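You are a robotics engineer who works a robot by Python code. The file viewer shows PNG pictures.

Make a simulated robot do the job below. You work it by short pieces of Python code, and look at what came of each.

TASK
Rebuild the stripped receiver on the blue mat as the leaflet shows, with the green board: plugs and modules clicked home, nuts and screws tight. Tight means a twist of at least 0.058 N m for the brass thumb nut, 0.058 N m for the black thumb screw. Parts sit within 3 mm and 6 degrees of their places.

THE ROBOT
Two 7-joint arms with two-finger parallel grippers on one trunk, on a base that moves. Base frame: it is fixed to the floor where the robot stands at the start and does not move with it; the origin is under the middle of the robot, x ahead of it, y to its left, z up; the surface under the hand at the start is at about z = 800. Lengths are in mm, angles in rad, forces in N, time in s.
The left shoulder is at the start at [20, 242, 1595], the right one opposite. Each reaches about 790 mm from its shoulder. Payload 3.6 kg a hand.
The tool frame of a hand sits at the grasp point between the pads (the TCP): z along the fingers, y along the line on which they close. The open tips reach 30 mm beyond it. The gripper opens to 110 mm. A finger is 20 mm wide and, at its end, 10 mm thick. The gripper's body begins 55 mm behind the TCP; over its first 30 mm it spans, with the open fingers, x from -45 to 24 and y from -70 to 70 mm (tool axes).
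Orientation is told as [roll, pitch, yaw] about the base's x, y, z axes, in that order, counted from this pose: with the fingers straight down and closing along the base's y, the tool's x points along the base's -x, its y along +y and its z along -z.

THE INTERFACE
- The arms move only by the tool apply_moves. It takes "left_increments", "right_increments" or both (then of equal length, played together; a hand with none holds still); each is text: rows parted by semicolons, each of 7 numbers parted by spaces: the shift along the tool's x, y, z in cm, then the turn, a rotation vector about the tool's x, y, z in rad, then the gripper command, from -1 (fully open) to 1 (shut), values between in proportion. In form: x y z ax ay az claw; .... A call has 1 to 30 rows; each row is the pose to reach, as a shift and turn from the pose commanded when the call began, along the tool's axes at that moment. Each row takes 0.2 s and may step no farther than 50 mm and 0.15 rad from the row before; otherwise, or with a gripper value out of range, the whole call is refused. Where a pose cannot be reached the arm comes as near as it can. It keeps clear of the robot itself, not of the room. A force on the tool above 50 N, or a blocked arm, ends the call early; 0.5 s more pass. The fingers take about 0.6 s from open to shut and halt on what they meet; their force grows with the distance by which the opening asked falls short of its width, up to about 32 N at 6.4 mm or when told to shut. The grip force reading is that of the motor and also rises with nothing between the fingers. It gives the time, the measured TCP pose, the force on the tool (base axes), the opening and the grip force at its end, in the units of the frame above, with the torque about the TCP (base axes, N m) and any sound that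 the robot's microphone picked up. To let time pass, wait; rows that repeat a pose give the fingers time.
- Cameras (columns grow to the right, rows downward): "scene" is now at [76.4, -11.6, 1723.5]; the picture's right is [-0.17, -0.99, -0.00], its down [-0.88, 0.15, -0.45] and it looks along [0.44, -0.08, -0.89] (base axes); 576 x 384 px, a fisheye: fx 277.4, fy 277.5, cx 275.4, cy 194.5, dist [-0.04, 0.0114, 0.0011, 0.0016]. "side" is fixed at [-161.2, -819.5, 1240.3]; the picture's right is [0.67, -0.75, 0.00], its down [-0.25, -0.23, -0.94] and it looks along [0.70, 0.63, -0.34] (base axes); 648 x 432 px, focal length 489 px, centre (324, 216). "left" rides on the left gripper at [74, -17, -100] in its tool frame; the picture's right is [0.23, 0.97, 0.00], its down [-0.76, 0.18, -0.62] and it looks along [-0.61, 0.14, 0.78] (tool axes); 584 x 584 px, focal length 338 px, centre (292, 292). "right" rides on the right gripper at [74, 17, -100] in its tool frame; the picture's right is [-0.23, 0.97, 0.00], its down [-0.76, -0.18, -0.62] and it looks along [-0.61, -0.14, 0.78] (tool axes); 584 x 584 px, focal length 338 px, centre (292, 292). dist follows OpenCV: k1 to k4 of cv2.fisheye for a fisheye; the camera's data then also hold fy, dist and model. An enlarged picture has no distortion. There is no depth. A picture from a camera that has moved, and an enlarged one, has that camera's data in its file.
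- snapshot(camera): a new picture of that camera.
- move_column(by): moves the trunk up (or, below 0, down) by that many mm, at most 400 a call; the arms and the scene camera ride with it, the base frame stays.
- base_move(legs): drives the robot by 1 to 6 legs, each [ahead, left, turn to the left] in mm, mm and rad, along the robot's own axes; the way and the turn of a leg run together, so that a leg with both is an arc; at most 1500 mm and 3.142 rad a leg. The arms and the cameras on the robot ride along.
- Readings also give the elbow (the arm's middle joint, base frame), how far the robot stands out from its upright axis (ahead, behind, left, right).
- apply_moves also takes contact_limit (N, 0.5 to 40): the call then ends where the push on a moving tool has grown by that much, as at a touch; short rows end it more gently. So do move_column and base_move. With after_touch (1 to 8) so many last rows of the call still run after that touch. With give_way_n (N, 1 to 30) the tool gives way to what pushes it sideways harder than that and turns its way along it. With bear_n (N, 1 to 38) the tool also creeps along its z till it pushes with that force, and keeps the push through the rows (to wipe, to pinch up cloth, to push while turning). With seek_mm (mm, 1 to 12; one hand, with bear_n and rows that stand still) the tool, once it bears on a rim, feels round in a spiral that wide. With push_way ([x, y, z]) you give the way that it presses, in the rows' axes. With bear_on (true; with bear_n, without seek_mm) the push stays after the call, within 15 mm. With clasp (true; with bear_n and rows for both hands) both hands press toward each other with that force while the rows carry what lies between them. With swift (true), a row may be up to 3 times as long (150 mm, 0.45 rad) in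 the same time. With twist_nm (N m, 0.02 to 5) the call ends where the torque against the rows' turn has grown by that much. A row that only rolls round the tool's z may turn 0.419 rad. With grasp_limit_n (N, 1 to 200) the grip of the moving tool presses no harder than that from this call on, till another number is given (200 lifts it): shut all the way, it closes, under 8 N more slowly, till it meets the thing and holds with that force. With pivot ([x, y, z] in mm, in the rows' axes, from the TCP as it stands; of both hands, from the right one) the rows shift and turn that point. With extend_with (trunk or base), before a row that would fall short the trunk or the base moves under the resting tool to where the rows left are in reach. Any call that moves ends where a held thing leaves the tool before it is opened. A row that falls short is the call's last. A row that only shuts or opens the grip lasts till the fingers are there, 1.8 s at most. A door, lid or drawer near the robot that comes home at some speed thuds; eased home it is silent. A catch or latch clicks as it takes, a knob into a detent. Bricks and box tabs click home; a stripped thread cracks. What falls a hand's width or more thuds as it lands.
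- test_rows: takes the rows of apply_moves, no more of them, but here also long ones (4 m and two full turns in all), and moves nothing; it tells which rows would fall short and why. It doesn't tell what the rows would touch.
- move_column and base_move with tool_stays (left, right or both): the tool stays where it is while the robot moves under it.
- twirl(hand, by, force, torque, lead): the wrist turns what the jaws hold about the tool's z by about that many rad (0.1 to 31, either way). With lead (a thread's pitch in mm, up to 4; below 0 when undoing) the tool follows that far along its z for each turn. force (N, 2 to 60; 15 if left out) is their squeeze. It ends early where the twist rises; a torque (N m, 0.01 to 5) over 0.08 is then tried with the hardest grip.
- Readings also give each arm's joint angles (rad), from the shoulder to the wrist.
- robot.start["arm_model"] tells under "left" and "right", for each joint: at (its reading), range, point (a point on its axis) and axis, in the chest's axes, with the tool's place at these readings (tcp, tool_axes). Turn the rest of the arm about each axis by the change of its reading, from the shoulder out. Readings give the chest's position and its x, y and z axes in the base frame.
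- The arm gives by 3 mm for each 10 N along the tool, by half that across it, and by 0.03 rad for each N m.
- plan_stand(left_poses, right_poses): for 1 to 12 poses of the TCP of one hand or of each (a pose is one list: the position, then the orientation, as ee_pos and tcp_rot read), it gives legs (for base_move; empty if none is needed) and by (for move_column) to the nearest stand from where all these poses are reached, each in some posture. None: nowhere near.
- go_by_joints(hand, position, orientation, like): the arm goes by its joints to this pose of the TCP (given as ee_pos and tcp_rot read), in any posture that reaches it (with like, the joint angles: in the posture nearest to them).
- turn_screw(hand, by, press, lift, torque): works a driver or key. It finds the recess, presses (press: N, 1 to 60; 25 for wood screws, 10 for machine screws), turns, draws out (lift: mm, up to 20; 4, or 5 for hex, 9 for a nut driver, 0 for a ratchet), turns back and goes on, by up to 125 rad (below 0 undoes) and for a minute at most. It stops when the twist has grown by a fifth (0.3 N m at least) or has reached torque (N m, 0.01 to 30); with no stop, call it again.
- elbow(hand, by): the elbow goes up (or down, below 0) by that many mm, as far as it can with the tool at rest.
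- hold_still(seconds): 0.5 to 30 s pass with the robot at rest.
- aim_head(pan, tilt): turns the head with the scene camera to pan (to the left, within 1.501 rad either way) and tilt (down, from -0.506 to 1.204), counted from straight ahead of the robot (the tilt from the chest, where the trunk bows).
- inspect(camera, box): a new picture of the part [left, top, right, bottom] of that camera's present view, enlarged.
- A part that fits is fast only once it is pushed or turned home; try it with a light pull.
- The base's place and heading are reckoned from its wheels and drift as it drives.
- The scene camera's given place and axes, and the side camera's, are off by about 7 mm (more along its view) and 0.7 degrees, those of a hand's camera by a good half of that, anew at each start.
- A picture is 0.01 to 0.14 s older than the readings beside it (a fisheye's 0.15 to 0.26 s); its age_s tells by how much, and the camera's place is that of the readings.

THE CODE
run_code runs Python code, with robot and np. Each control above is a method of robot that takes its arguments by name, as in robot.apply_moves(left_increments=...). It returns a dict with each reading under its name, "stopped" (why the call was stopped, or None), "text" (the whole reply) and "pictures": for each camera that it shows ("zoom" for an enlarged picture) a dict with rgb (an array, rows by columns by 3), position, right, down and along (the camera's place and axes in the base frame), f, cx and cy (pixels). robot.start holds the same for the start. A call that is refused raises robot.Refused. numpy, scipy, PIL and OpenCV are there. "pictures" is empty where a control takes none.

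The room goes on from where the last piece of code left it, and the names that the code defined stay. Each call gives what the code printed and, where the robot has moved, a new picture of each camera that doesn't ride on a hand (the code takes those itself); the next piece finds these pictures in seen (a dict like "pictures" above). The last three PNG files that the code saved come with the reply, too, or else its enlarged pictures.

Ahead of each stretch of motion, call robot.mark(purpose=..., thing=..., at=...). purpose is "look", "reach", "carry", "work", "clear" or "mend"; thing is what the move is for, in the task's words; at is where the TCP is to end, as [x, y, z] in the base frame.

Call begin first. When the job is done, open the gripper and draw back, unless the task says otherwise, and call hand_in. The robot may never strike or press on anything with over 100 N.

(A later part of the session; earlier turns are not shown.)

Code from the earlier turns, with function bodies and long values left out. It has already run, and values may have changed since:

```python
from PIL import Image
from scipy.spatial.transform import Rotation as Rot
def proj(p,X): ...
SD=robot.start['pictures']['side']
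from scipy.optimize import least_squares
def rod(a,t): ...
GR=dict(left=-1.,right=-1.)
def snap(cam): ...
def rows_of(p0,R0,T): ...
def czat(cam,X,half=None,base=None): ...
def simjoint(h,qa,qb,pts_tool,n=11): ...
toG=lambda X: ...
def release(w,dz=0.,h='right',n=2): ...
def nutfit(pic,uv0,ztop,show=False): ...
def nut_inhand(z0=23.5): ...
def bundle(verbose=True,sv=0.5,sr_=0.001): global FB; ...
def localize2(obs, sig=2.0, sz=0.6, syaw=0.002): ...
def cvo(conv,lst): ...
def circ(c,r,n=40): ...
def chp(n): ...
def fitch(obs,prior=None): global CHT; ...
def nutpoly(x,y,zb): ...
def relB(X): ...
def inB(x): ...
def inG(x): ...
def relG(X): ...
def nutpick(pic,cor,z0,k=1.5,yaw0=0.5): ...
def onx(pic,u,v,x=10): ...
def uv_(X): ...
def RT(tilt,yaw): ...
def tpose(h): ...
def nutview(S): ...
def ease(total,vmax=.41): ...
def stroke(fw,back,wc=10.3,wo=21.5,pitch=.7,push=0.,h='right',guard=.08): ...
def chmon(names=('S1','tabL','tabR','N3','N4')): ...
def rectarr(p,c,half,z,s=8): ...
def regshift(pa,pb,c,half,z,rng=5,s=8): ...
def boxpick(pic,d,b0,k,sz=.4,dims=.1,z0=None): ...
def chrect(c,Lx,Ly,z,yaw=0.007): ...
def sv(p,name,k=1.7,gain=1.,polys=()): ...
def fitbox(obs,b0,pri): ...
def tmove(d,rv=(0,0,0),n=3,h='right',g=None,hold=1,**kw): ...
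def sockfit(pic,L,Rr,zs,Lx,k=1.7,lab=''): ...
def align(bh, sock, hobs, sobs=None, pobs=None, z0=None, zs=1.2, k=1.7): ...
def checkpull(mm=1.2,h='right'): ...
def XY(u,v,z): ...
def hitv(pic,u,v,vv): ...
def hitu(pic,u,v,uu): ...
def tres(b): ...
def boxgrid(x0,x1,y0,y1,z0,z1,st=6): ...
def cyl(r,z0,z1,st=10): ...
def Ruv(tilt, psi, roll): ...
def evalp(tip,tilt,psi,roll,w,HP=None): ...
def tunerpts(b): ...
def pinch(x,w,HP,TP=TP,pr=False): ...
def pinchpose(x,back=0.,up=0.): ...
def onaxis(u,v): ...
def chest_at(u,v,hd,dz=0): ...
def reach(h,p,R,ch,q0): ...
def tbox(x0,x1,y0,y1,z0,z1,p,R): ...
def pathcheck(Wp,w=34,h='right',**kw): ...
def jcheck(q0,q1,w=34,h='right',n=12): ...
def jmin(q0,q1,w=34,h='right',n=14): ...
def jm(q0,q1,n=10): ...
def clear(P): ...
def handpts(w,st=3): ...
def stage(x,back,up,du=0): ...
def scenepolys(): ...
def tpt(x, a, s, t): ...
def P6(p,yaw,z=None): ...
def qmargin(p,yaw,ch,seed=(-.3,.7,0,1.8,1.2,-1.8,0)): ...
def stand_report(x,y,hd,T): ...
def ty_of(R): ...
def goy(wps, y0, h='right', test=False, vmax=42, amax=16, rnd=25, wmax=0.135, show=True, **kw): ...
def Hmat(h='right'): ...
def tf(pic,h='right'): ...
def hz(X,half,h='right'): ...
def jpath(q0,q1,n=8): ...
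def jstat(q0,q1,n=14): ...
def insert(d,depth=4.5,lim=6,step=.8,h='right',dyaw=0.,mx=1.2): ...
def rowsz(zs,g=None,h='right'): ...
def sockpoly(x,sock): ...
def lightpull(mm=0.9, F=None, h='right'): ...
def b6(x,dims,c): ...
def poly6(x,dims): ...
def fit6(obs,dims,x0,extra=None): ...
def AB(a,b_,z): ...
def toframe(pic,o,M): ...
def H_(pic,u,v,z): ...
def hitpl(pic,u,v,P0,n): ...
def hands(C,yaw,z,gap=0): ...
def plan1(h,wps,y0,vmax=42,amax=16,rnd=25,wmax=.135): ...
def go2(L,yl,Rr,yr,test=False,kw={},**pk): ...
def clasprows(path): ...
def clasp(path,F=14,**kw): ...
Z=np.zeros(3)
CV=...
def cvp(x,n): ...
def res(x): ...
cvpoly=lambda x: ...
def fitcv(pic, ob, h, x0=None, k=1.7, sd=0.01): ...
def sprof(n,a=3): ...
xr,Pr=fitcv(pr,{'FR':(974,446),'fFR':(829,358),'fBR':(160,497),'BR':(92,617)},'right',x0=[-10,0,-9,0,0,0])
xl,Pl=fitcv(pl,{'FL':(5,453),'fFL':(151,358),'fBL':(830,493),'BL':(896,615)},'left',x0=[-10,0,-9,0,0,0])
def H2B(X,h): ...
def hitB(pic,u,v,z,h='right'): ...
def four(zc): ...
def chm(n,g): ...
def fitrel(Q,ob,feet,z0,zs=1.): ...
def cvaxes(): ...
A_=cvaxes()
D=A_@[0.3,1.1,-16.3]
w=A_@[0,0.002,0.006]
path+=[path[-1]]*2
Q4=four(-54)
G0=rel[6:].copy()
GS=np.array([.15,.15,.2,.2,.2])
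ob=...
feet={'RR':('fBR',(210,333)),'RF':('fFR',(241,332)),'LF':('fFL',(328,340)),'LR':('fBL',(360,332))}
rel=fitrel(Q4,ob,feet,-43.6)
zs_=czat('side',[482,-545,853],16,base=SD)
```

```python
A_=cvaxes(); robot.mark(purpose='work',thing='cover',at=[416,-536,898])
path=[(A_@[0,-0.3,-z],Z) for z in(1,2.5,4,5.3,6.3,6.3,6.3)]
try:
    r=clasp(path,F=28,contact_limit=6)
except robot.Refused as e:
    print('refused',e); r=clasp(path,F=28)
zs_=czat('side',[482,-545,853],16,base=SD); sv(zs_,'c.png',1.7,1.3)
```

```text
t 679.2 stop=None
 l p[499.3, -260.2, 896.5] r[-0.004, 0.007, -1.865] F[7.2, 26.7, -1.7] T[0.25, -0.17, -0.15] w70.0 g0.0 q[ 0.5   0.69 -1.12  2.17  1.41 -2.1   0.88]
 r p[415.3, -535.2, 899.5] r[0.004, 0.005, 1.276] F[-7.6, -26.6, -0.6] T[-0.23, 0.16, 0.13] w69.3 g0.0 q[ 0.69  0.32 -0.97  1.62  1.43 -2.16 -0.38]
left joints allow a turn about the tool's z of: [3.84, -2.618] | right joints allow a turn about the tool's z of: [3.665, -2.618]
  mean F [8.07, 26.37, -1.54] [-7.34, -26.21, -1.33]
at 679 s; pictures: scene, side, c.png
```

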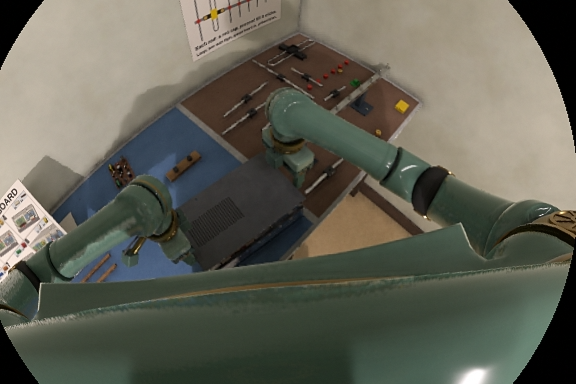

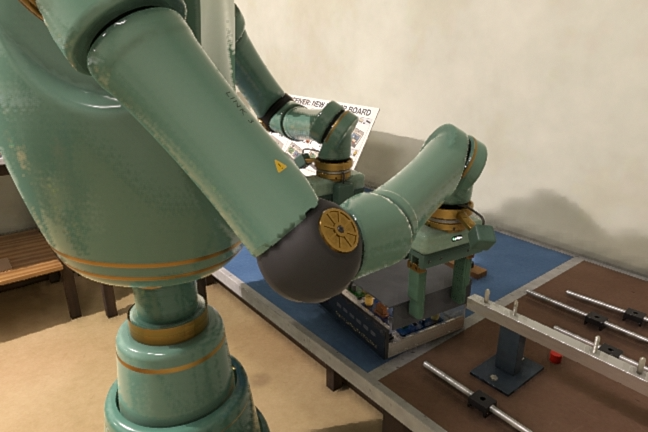

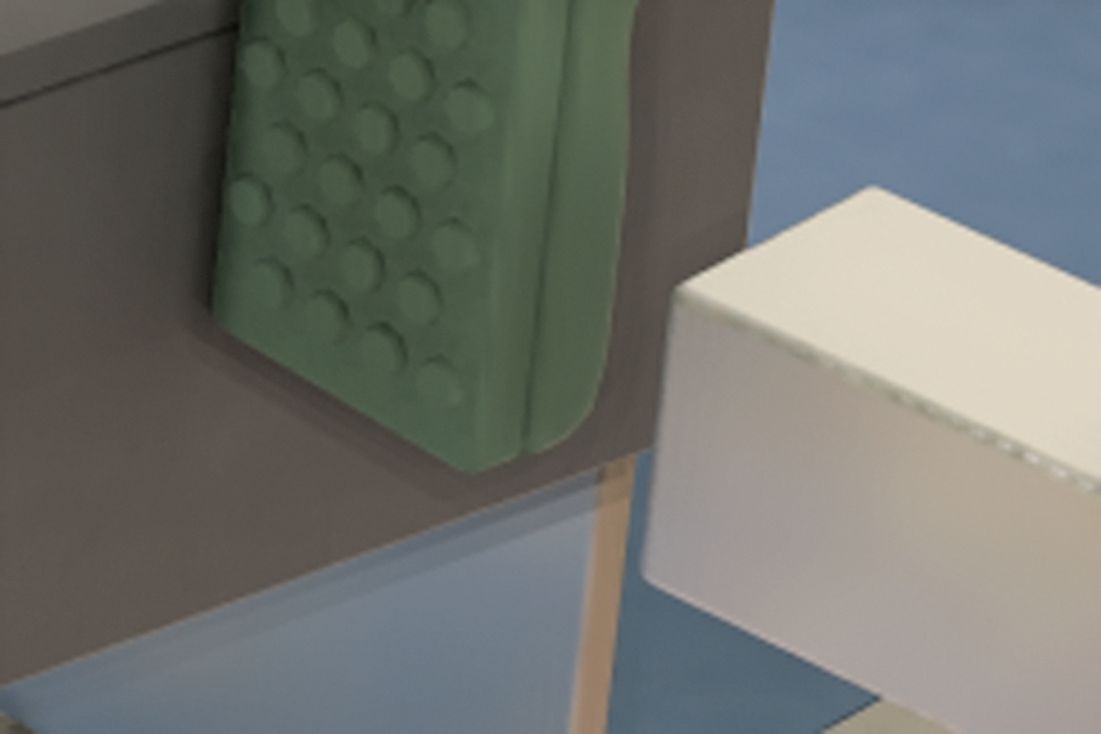

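```python
A_=cvaxes(); D=A_@[-1.5,0,-20.5]
path=[(D*t,Z) for t in sprof(6,2)]; path+=[path[-1]]*2
r=clasp(path,F=28,contact_limit=6)
Q4=four(-48)
```

```text
t 681.1 stop=None
 l p[496.1, -259.6, 877.4] r[-0.004, 0.005, -1.863] F[7.5, 24.8, -1.8] T[0.17, -0.21, -0.01] w70.0 g0.1 q[ 0.46  0.68 -1.12  2.12  1.33 -2.03  0.81]
 r p[413.7, -537.0, 878.7] r[0.004, 0.005, 1.277] F[-9.4, -24.7, -1.7] T[-0.24, 0.13, 0.24] w69.3 g0.0 q[ 0.66  0.31 -0.98  1.58  1.36 -2.08 -0.46]
left joints allow a turn about the tool's z of: [3.84, -2.793] | right joints allow a turn about the tool's z of: [3.665, -2.618]
  mean F [8.55, 26.85, -1.61] [-8.18, -26.98, -1.45]
at 681 s; pictures: scene, side, a.png, b.png
```

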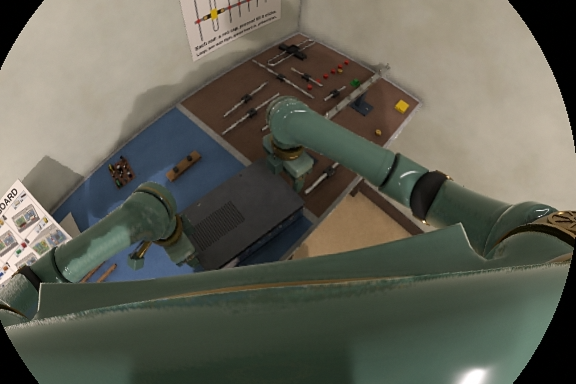

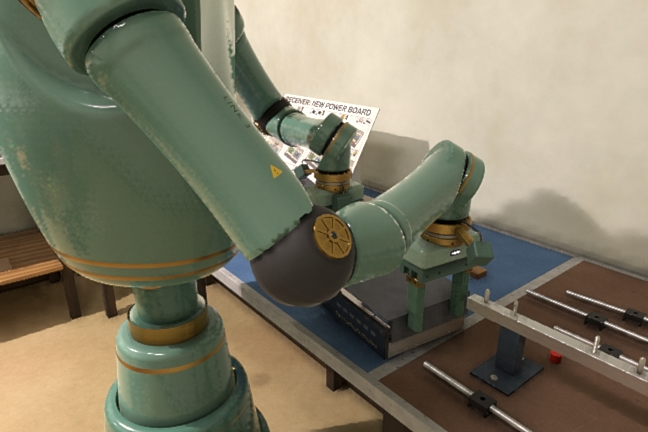

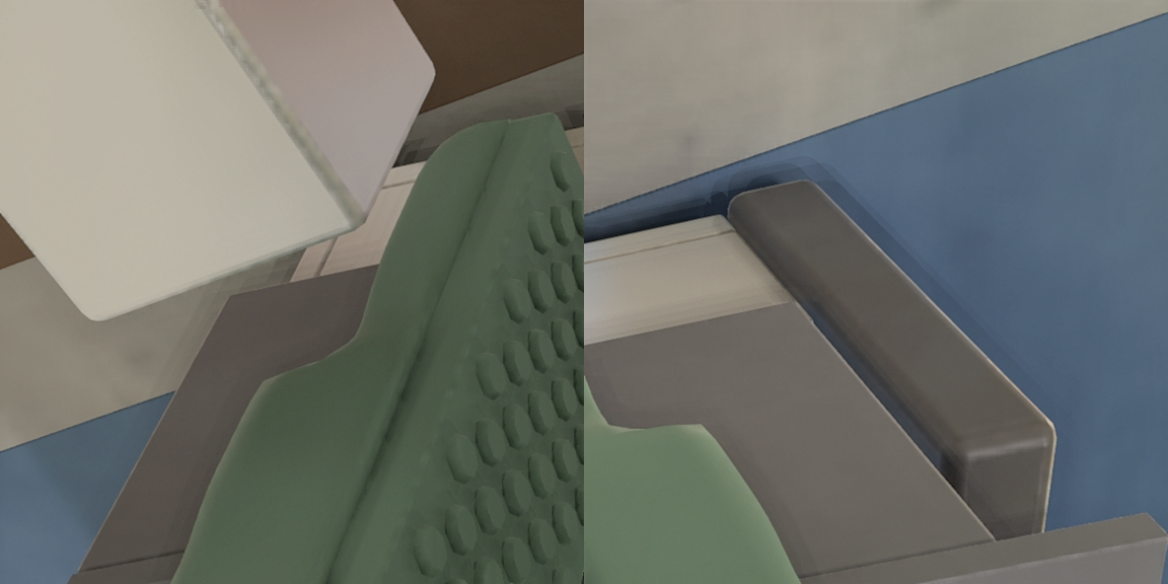

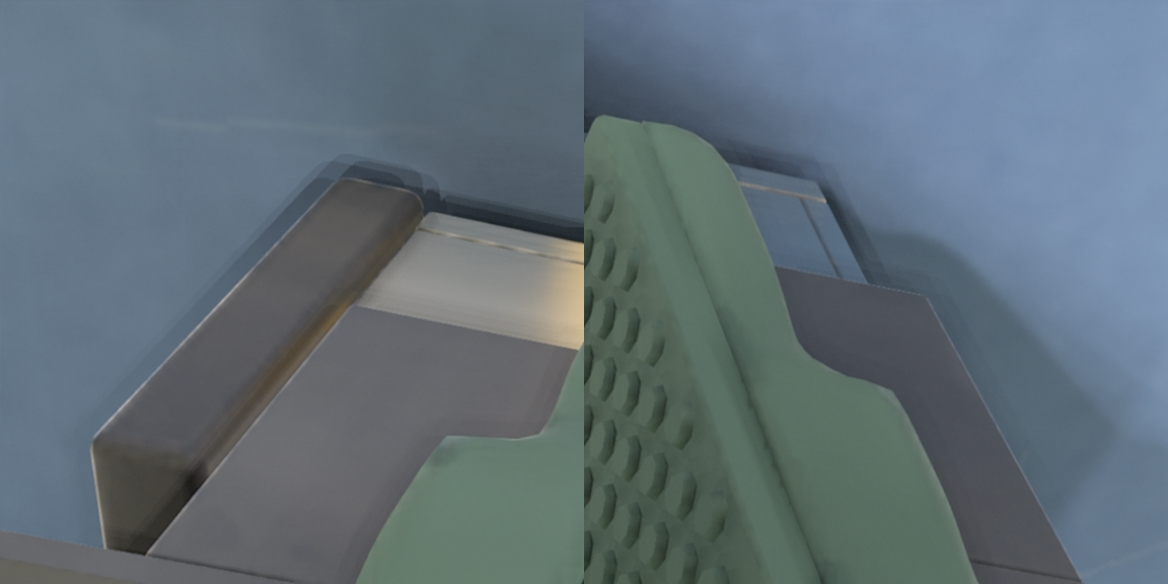

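```python
ob={'RF':{'bfR':(138,215)},'LF':{'bfL':(430,212)},'LR':{'brL':(232,181)}}
feet={'RF':('fFR',(204,303)),'LF':('fFL',(355,305)),'LR':('fBL',(342,296))}
rel=fitrel(Q4,ob,feet,-16.7)
zs_=czat('side',[410,-520,835],80,base=SD); sv(zs_,'c.png',1.7,1.3)
```

```text
chassis in cover frame [ -1.53  -0.16 -16.68] [ 0.003 -0.001 -0.003] dims [129.49  79.   -71.43 -25.89 -48.51]
[-0.1  0.3  0.1  0.  -0.4  0.1  0.   0.7 -0.1  0.5  0.3 -0.4  0.   0. ]
at 681 s; pictures: c.png
```

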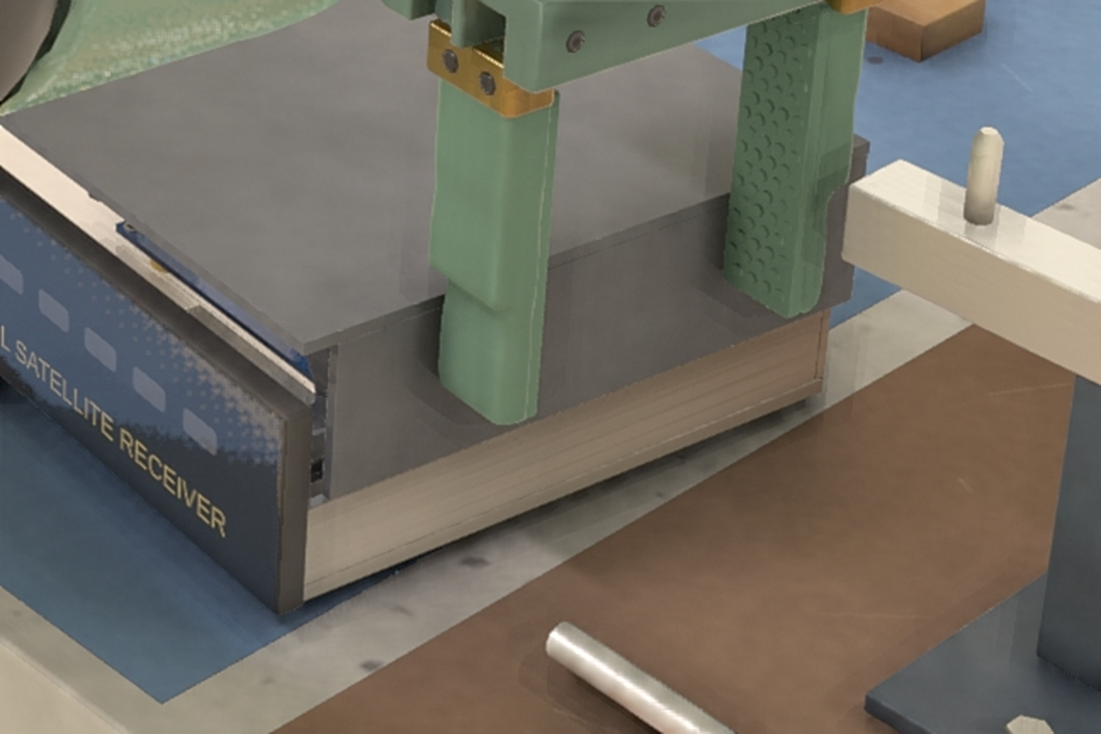

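```python
A_=cvaxes()
zz_=(1.5,4,7,10,12,13.2,14,14.7,15.3)
path=[(A_@[-1.4*min(1,z/12),-0.1,-z],A_@[0.002,0,-0.002]*min(1,z/4)) for z in zz_]; path+=[path[-1]]*2
robot.mark(purpose='work',thing='cover',at=[412.5,-536.5,864])
r=clasp(path,F=28,contact_limit=5)
Q4=four(-40)
zs_=czat('side',[410,-520,835],80,base=SD); sv(zs_,'c.png',1.7,1.3)
```

```text
t 683.6 stop=None
 l p[496.8, -260.0, 862.4] r[0.001, 0.008, -1.866] F[7.8, 26.3, 2.2] T[0.2, -0.17, -0.2] w70.0 g0.0 q[ 0.44  0.67 -1.13  2.08  1.27 -1.98  0.77]
 r p[412.2, -534.9, 863.0] r[0.0, 0.005, 1.277] F[-6.8, -26.3, 1.0] T[-0.34, -0.12, 0.1] w69.3 g0.0 q[ 0.64  0.3  -0.98  1.54  1.31 -2.02 -0.5 ]
left joints allow a turn about the tool's z of: [3.84, -2.793] | right joints allow a turn about the tool's z of: [3.665, -2.443]
  mean F [7.57, 26.77, 1.49] [-8.13, -27.23, -1.08]
at 684 s; pictures: scene, side, a.png, b.png, c.png
```

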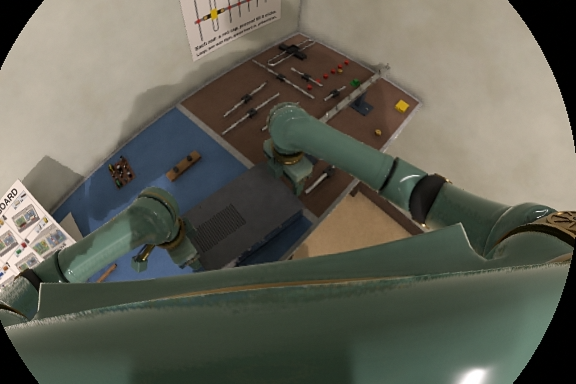

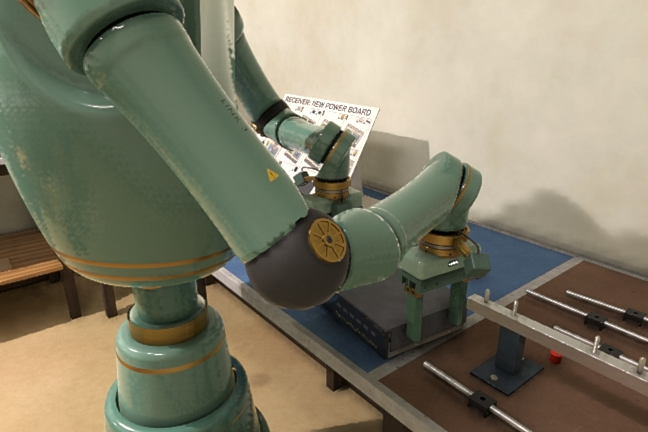

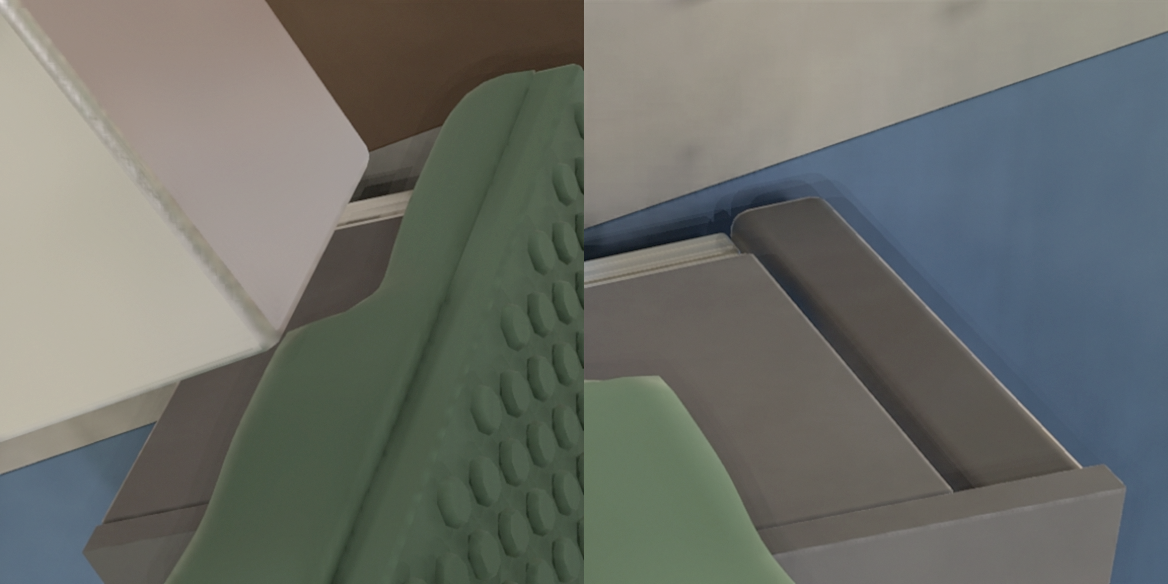

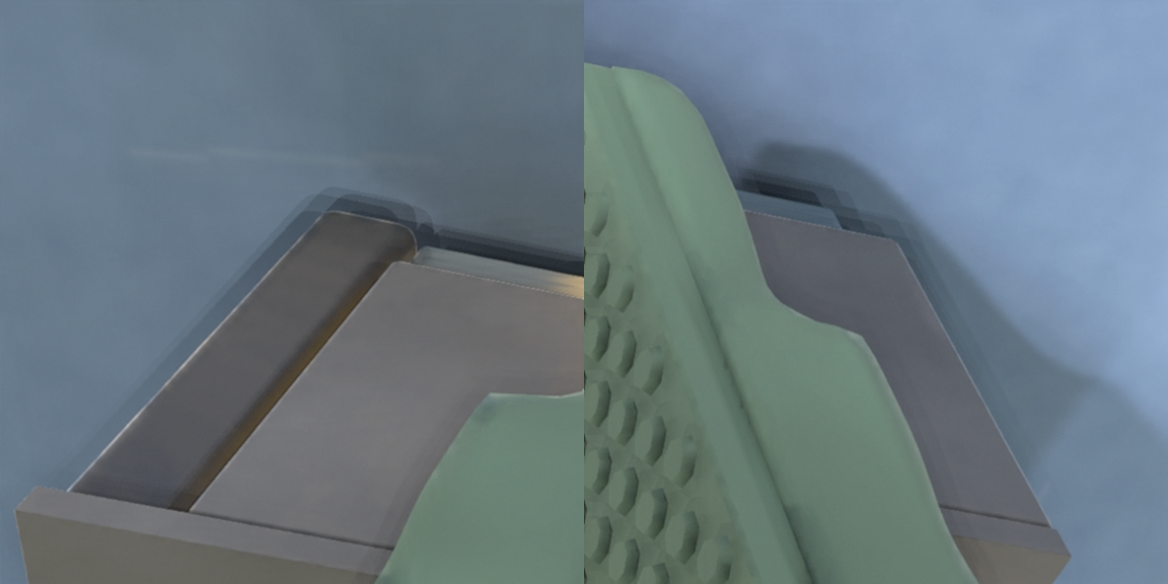

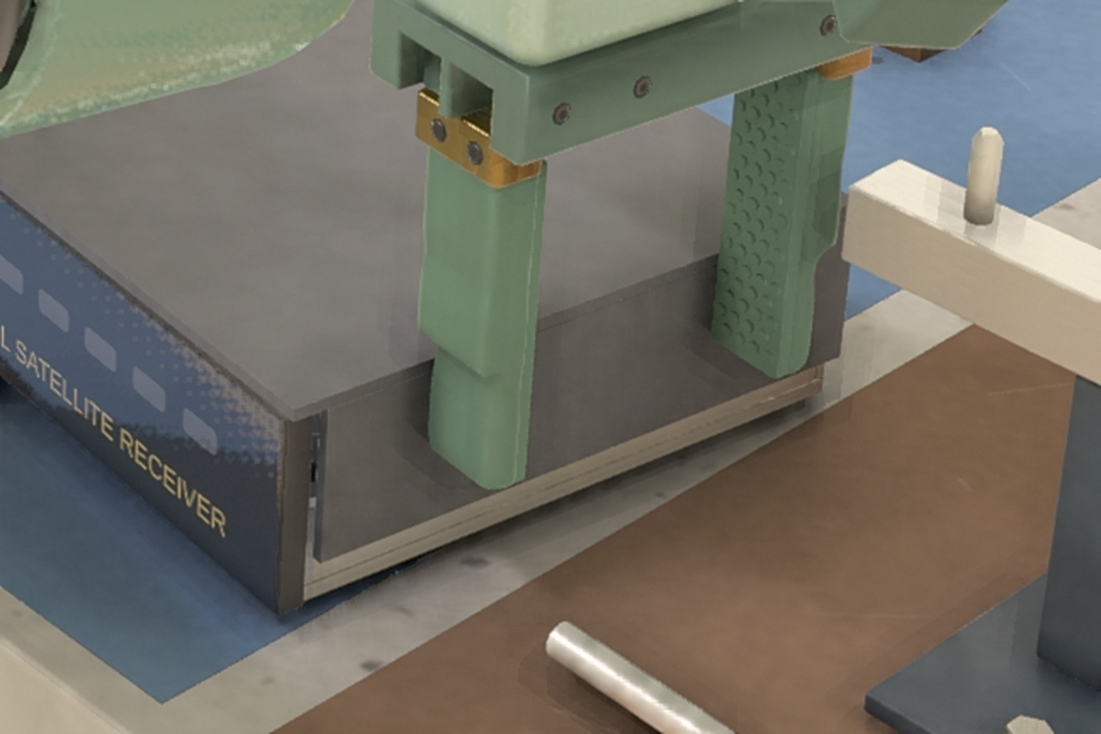

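```python
ob={'RF':{'bfR':(141,233)},'LF':{'bfL':(423,246)},'LR':{'brL':(247,209)}}
feet={'RF':('fFR',(166,253)),'LF':('fFL',(397,261)),'LR':('fBL',(311,240))}
rel=fitrel(Q4,ob,feet,-2.6,.3)
eR=H2B(xr[:3],'right'); eL=H2B(xl[:3],'left'); Cc=(eR+eL)/2; A_=cvaxes(); print(Cc)
hL_=Cc+A_@CV['hL']; hR_=Cc+A_@CV['hR']; print(hL_,hR_)
SC=snap('scene')
ims=[]
for X in(hL_,hR_):
    z=czat('scene',X,10,base=SC); ims.append(np.asarray(sv(z,None,1.0,1.5,[[X]])))
Image.fromarray(np.hstack(ims)).save('a.png')
ims=[]
for X in(hL_,hR_):
    z=czat('side',X,10,base=SD); ims.append(np.asarray(sv(z,None,1.0,1.5,[[X]])))
Image.fromarray(np.hstack(ims)).save('b.png')
```

```text
chassis in cover frame [-0.51 -0.38 -2.3 ] [ 0.004  0.002 -0.001] dims [129.3   78.97 -71.38 -25.89 -48.37]
[-0.  -0.3  0.2 -0.3 -0.1 -0.2  1.   0.7  0.5 -0.7  0.1 -0.2  0.   0.7]
[ 452.322 -397.296  854.157]
[ 535.397 -360.09   854.157] [ 500.992 -474.217  854.157]
at 684 s; pictures: a.png, b.png
```

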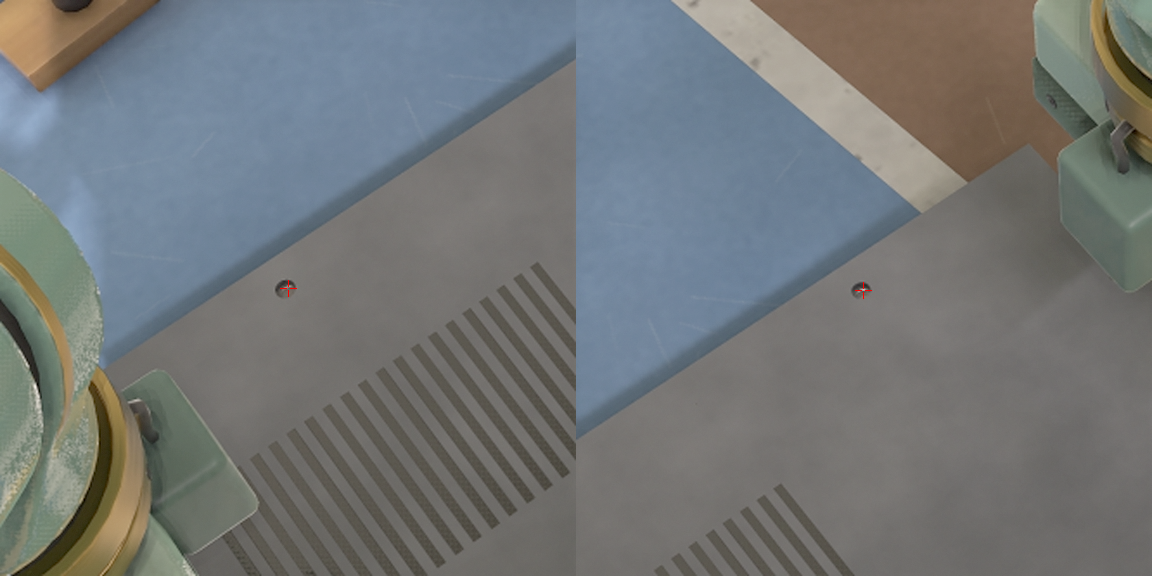

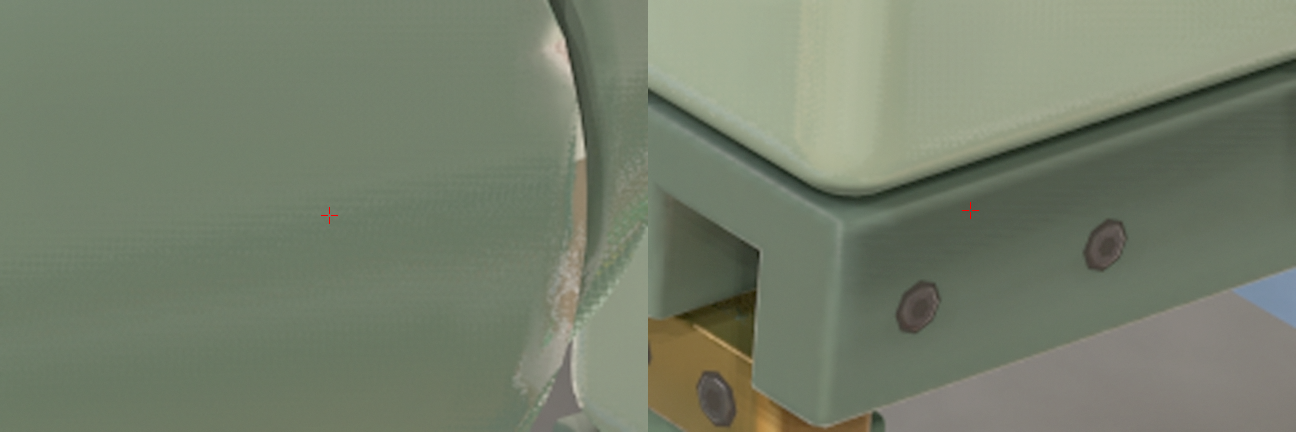

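```python
def holeview(Xs,name='a.png',n=22):
    SC=snap('scene'); ims=[]; out=[]
    for X in Xs:
        z=czat('scene',X,10,base=SC); u,v=proj(z,X); u,v=int(round(u)),int(round(v))
        c=np.clip(255*(np.asarray(z['rgb'])[v-n:v+n,u-n:u+n]/255.)**(1/1.4),0,255).astype(np.uint8)
        ims.append(np.asarray(Image.fromarray(c).resize((24*n,24*n),Image.BICUBIC))); 
        d=X-np.asarray(z['position']); out.append((z,u,v))
        print('px/mm',np.linalg.norm(proj(z,X+[1,0,0])-proj(z,X))*12,'down 2.6 mm ->',((proj(z,X-[0,0,2.6])-proj(z,X))*12).round(),'rear 1 mm ->',((proj(z,X+cvaxes()[:,0])-proj(z,X))*12).round())
    Image.fromarray(np.hstack(ims)).save(name); return out
_=holeview([hL_,hR_])
```

```text
px/mm 37.55615729156278 down 2.6 mm -> [25. 43.] rear 1 mm -> [-22. -29.]
px/mm 36.32713665095939 down 2.6 mm -> [10. 50.] rear 1 mm -> [-23. -27.]
at 684 s; pictures: a.png
```

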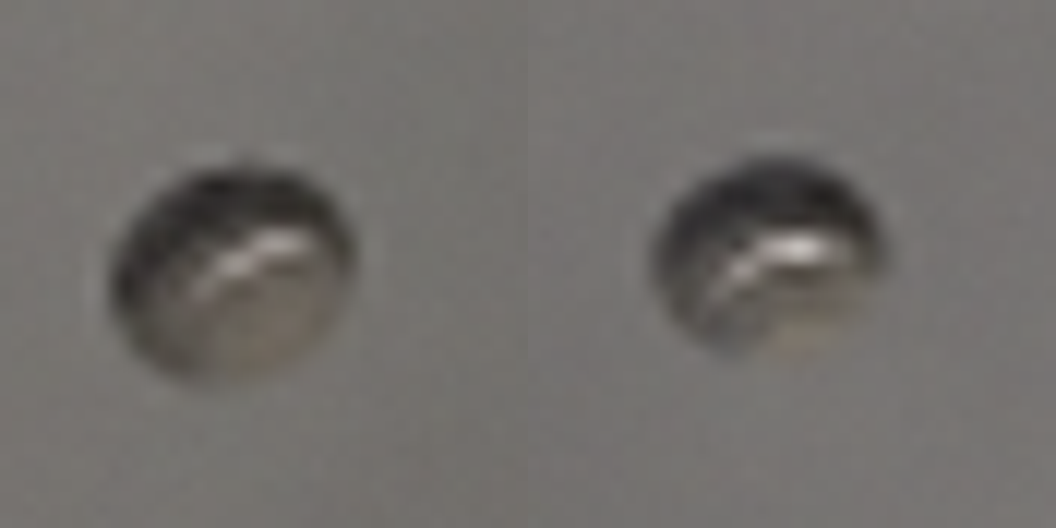

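```python
mid=(tpose('left')[0]+tpose('right')[0])/2; D=np.r_[np.array([450,-349.])-Cc[:2],0]; dyaw=0.29
path=[(D*t,np.array([0,0,dyaw*t])) for t in sprof(16,3)]; path+=[path[-1]]*2
a={}
for h in('left','right'):
    p0,R0=tpose(h); a[h+'_increments']=rows_of(p0,R0,[(mid+d+rod([0,0,1],w[2])@(p0-mid),rod([0,0,1],w[2])@R0,GR[h]) for d,w in path])
t=robot.test_rows(**a)['text']; print(t,D)
```

```text
every row is in reach [-2.322 48.296  0.   ]
at 684 s; pictures: scene, side
```

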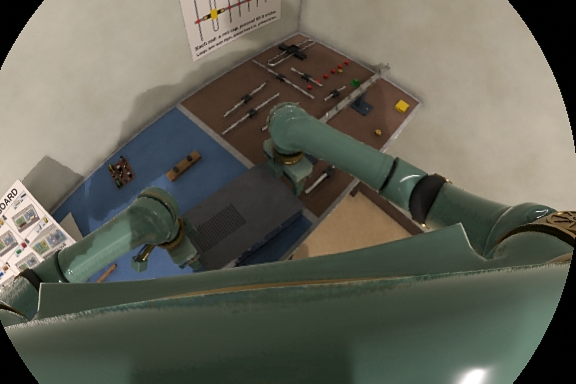

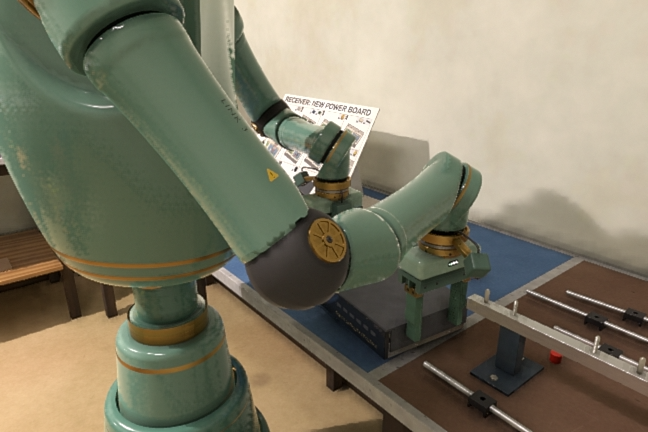

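```python
robot.mark(purpose='mend',thing='receiver',at=[450,-492,863])
r=clasp(path,F=28)
Q4=four(-40)
zs_=czat('side',[440,-480,835],85,base=SD); sv(zs_,'c.png',1.7,1.3)
```

```text
t 687.3 stop=None
 l p[455.1, -206.7, 861.6] r[-0.005, 0.011, -1.58] F[1.3, 24.8, 0.5] T[0.2, -0.28, -0.06] w69.7 g0.1 q[ 0.28  0.74 -1.15  2.25  1.15 -2.    1.14]
 r p[452.1, -496.2, 863.7] r[0.004, 0.006, 1.563] F[-0.5, -30.5, -1.5] T[-0.33, 0.24, 0.09] w69.3 g0.0 q[ 0.7   0.17 -1.06  1.44  1.28 -2.   -0.72]
left joints allow a turn about the tool's z of: [4.363, -2.618] | right joints allow a turn about the tool's z of: [3.142, -2.269]
  mean F [1.51, 24.5, 0.08] [-1.38, -30.37, -1.25]
at 687 s; pictures: scene, side, a.png, b.png, c.png
```

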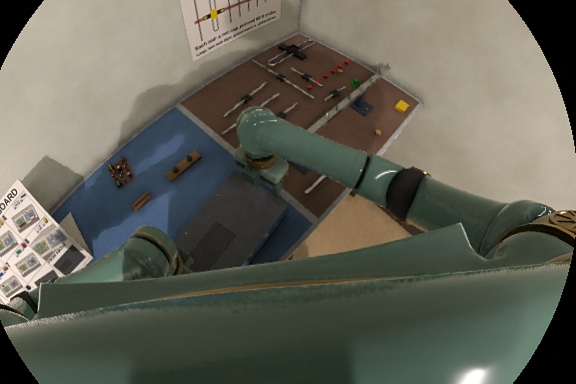

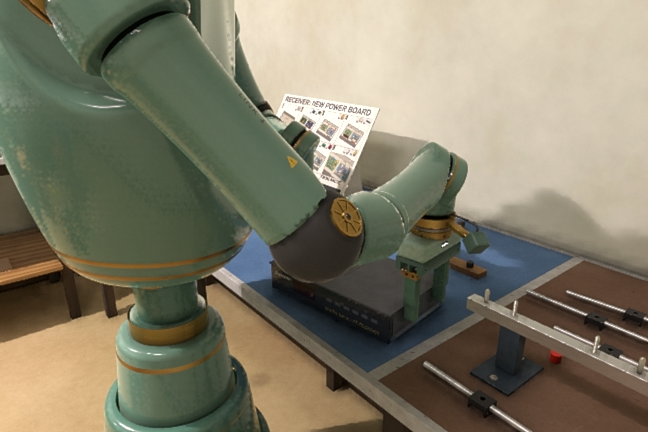

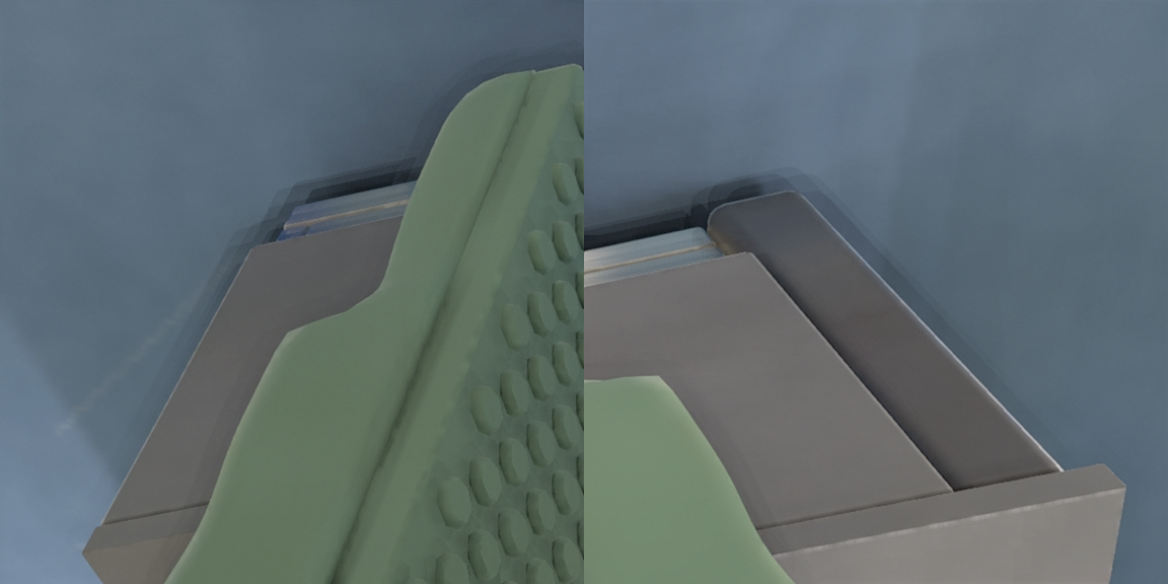

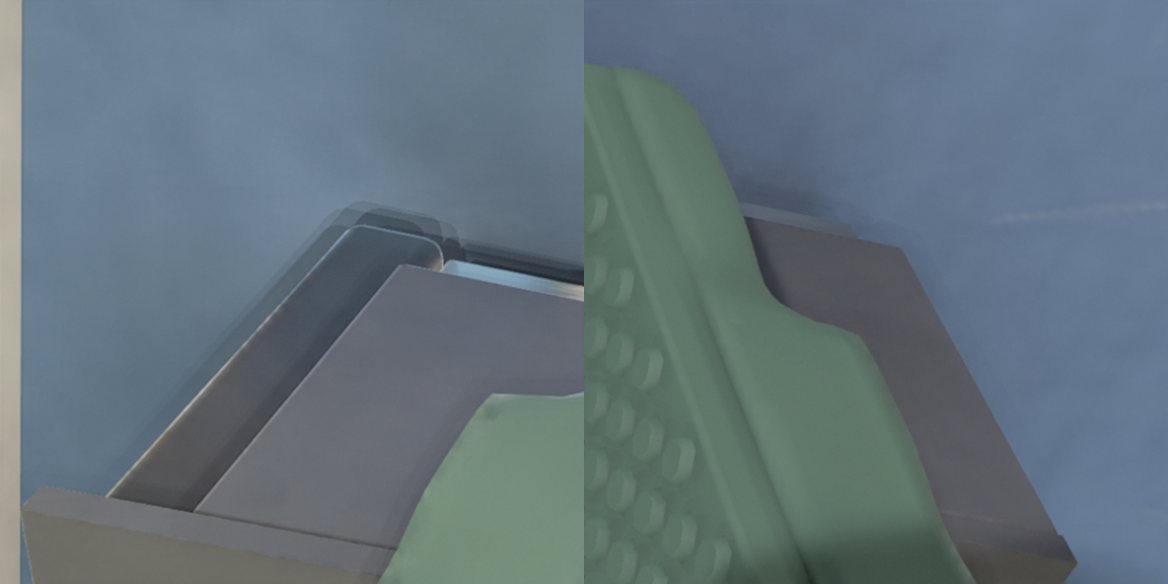

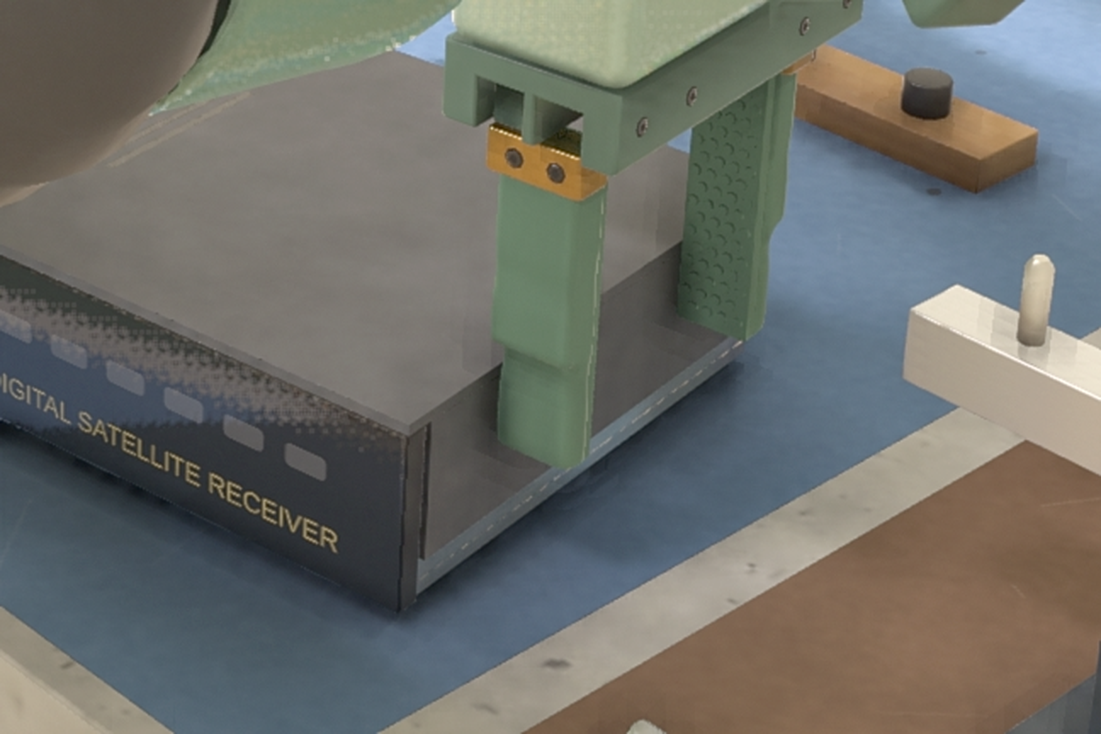

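```python
ob={'RR':{'brR':(293,208)},'RF':{'bfR':(118,227)},'LF':{'bfL':(450,260)},'LR':{'brL':(269,226)}}
feet={'RR':('fBR',(250,247)),'RF':('fFR',(165,252)),'LF':('fFL',(401,264)),'LR':('fBL',(318,246))}
rel=fitrel(Q4,ob,feet,-2.6,.5)
eR=H2B(xr[:3],'right'); eL=H2B(xl[:3],'left'); Cc=(eR+eL)/2; A_=cvaxes(); print(Cc,A_[:,0])
hL_=Cc+A_@CV['hL']; hR_=Cc+A_@CV['hR']; _=holeview([hL_,hR_])
```

```text
chassis in cover frame [ 1.12 -1.09 -2.07] [ 0.002 -0.002 -0.001] dims [129.35  78.97 -71.38 -25.89 -48.42]
[-0.2 -0.4 -0.1  0.2  0.  -0.2 -0.2 -0.1  1.1  0.5 -0.5 -0.4  0.1 -0.2  0.   0.4]
[ 452.154 -351.027  854.302] [ 1.    -0.008  0.   ]
px/mm 39.488536909151264 down 2.6 mm -> [32. 35.] rear 1 mm -> [-32. -24.]
px/mm 37.01591980344555 down 2.6 mm -> [18. 46.] rear 1 mm -> [-31. -21.]
at 687 s; pictures: a.png
```

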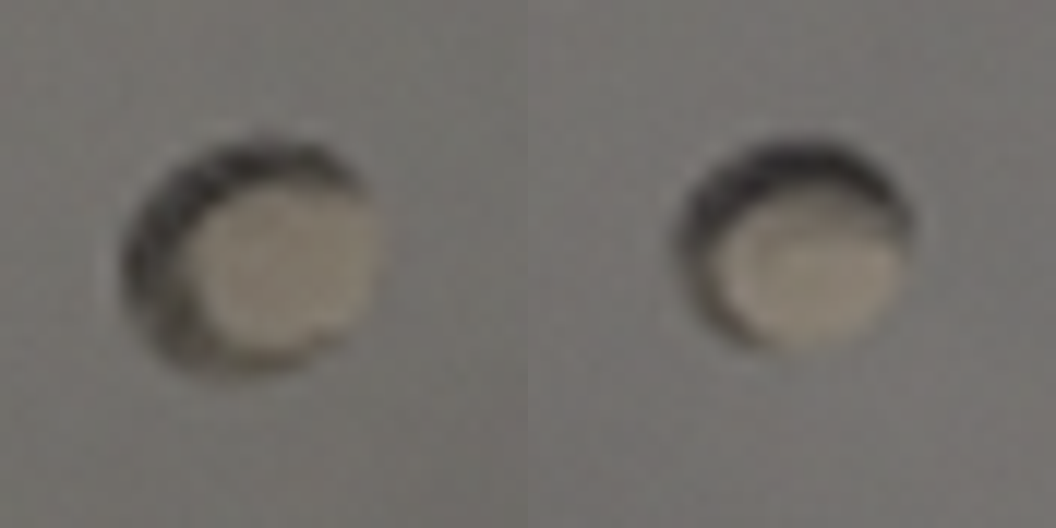

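```python
robot.mark(purpose='work',thing='cover',at=[453,-497.5,863])
D=A_@[1.0,-1.5,0]
r=clasp([(D*.5+[0,0,.3],Z),(D+[0,0,.3],Z),(D,Z),(D,Z),(D,Z)],F=28)
Q4=four(-40)
eR=H2B(xr[:3],'right'); eL=H2B(xl[:3],'left'); Cc=(eR+eL)/2; A_=cvaxes()
hL_=Cc+A_@CV['hL']; hR_=Cc+A_@CV['hR']; _=holeview([hL_,hR_],'c.png')
```

```text
t 688.5 stop=None
 l p[455.6, -206.6, 861.8] r[-0.003, 0.013, -1.578] F[1.0, 26.9, -0.1] T[0.23, -0.25, -0.05] w69.7 g0.1 q[ 0.28  0.74 -1.15  2.25  1.16 -2.    1.14]
 r p[455.4, -494.1, 863.6] r[0.004, 0.004, 1.563] F[-2.1, -28.5, -1.4] T[-0.34, 0.21, 0.09] w69.3 g0.0 q[ 0.7   0.17 -1.06  1.43  1.29 -2.   -0.72]
left joints allow a turn about the tool's z of: [4.363, -2.618] | right joints allow a turn about the tool's z of: [3.142, -2.269]
  mean F [1.28, 26.79, -1.21] [-1.88, -28.64, -1.26]
px/mm 39.391225033035376 down 2.6 mm -> [32. 35.] rear 1 mm -> [-31. -24.]
px/mm 36.928721661701466 down 2.6 mm -> [18. 46.] rear 1 mm -> [-31. -21.]
at 689 s; pictures: scene, side, a.png, b.png, c.png
```

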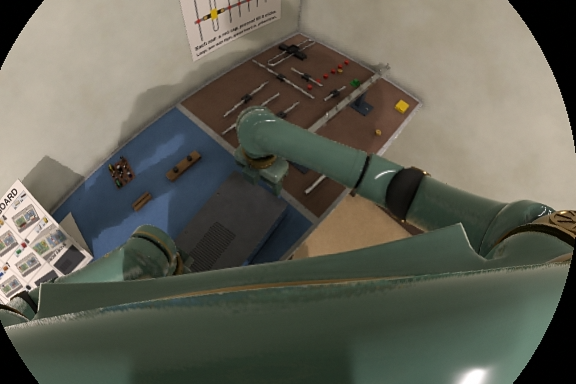

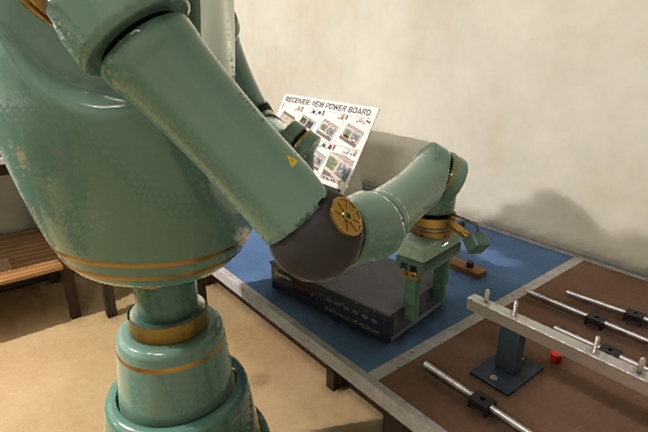

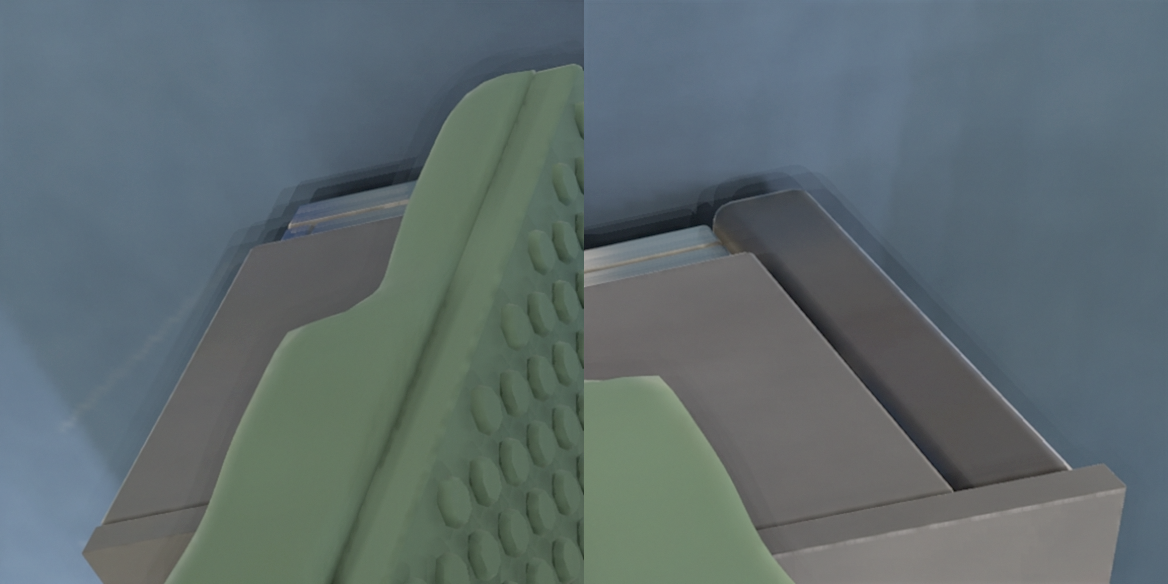

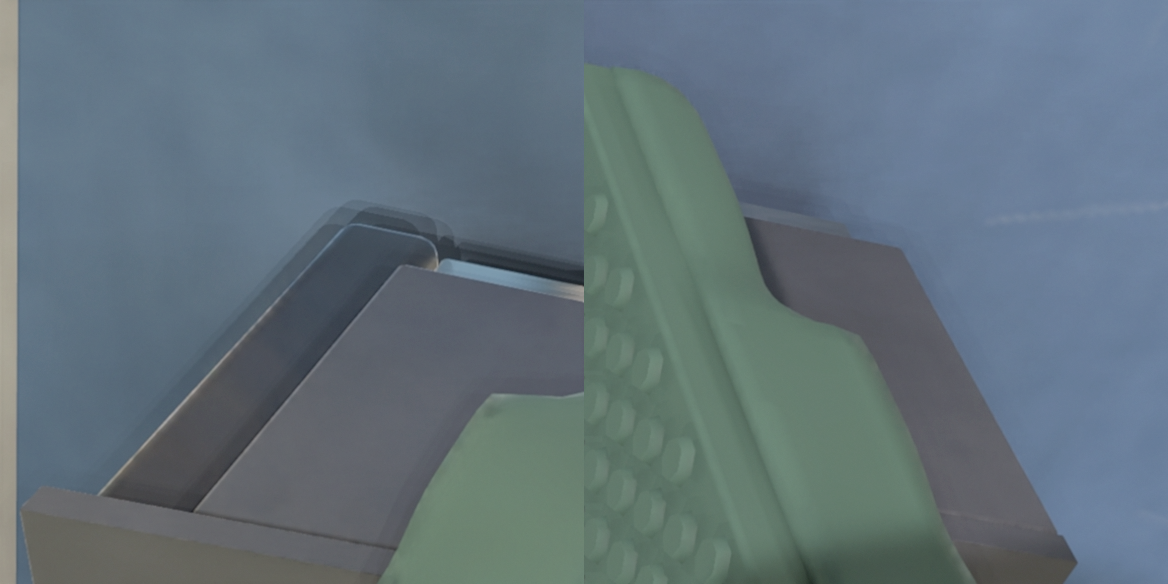

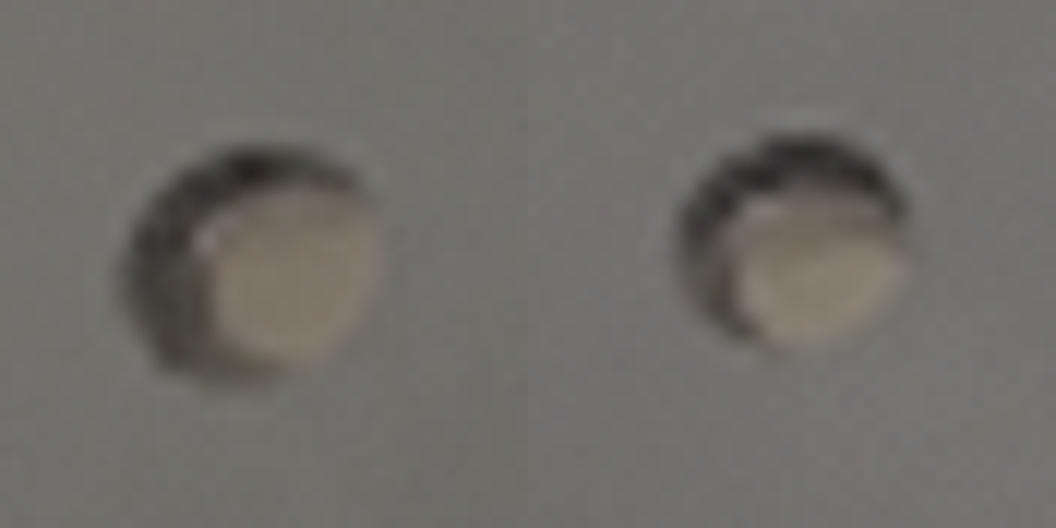

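```python
D=A_@[0.8,-1.15,0]
r=clasp([(D*.5,Z),(D,Z),(D,Z),(D,Z)],F=28)
Q4=four(-40)
eR=H2B(xr[:3],'right'); eL=H2B(xl[:3],'left'); Cc=(eR+eL)/2; A_=cvaxes()
hL_=Cc+A_@CV['hL']; hR_=Cc+A_@CV['hR']; _=holeview([hL_,hR_],'c.png')
```

```text
t 689.5 stop=None
 l p[456.5, -208.1, 863.4] r[-0.006, 0.014, -1.578] F[0.3, 27.3, 1.8] T[0.25, -0.34, 0.02] w69.7 g0.0 q[ 0.28  0.74 -1.15  2.24  1.16 -2.    1.13]
 r p[454.9, -495.5, 863.1] r[0.004, 0.004, 1.565] F[-1.3, -28.0, -0.9] T[-0.36, 0.27, 0.06] w69.3 g0.0 q[ 0.7   0.17 -1.06  1.43  1.28 -2.   -0.72]
left joints allow a turn about the tool's z of: [4.363, -2.618] | right joints allow a turn about the tool's z of: [3.142, -2.269]
  mean F [0.12, 28.18, 0.87] [-0.38, -27.18, -1.64]
px/mm 39.41239958548026 down 2.6 mm -> [32. 35.] rear 1 mm -> [-31. -24.]
px/mm 36.94083330487132 down 2.6 mm -> [18. 46.] rear 1 mm -> [-31. -21.]
at 690 s; pictures: scene, side, a.png, b.png, c.png
```

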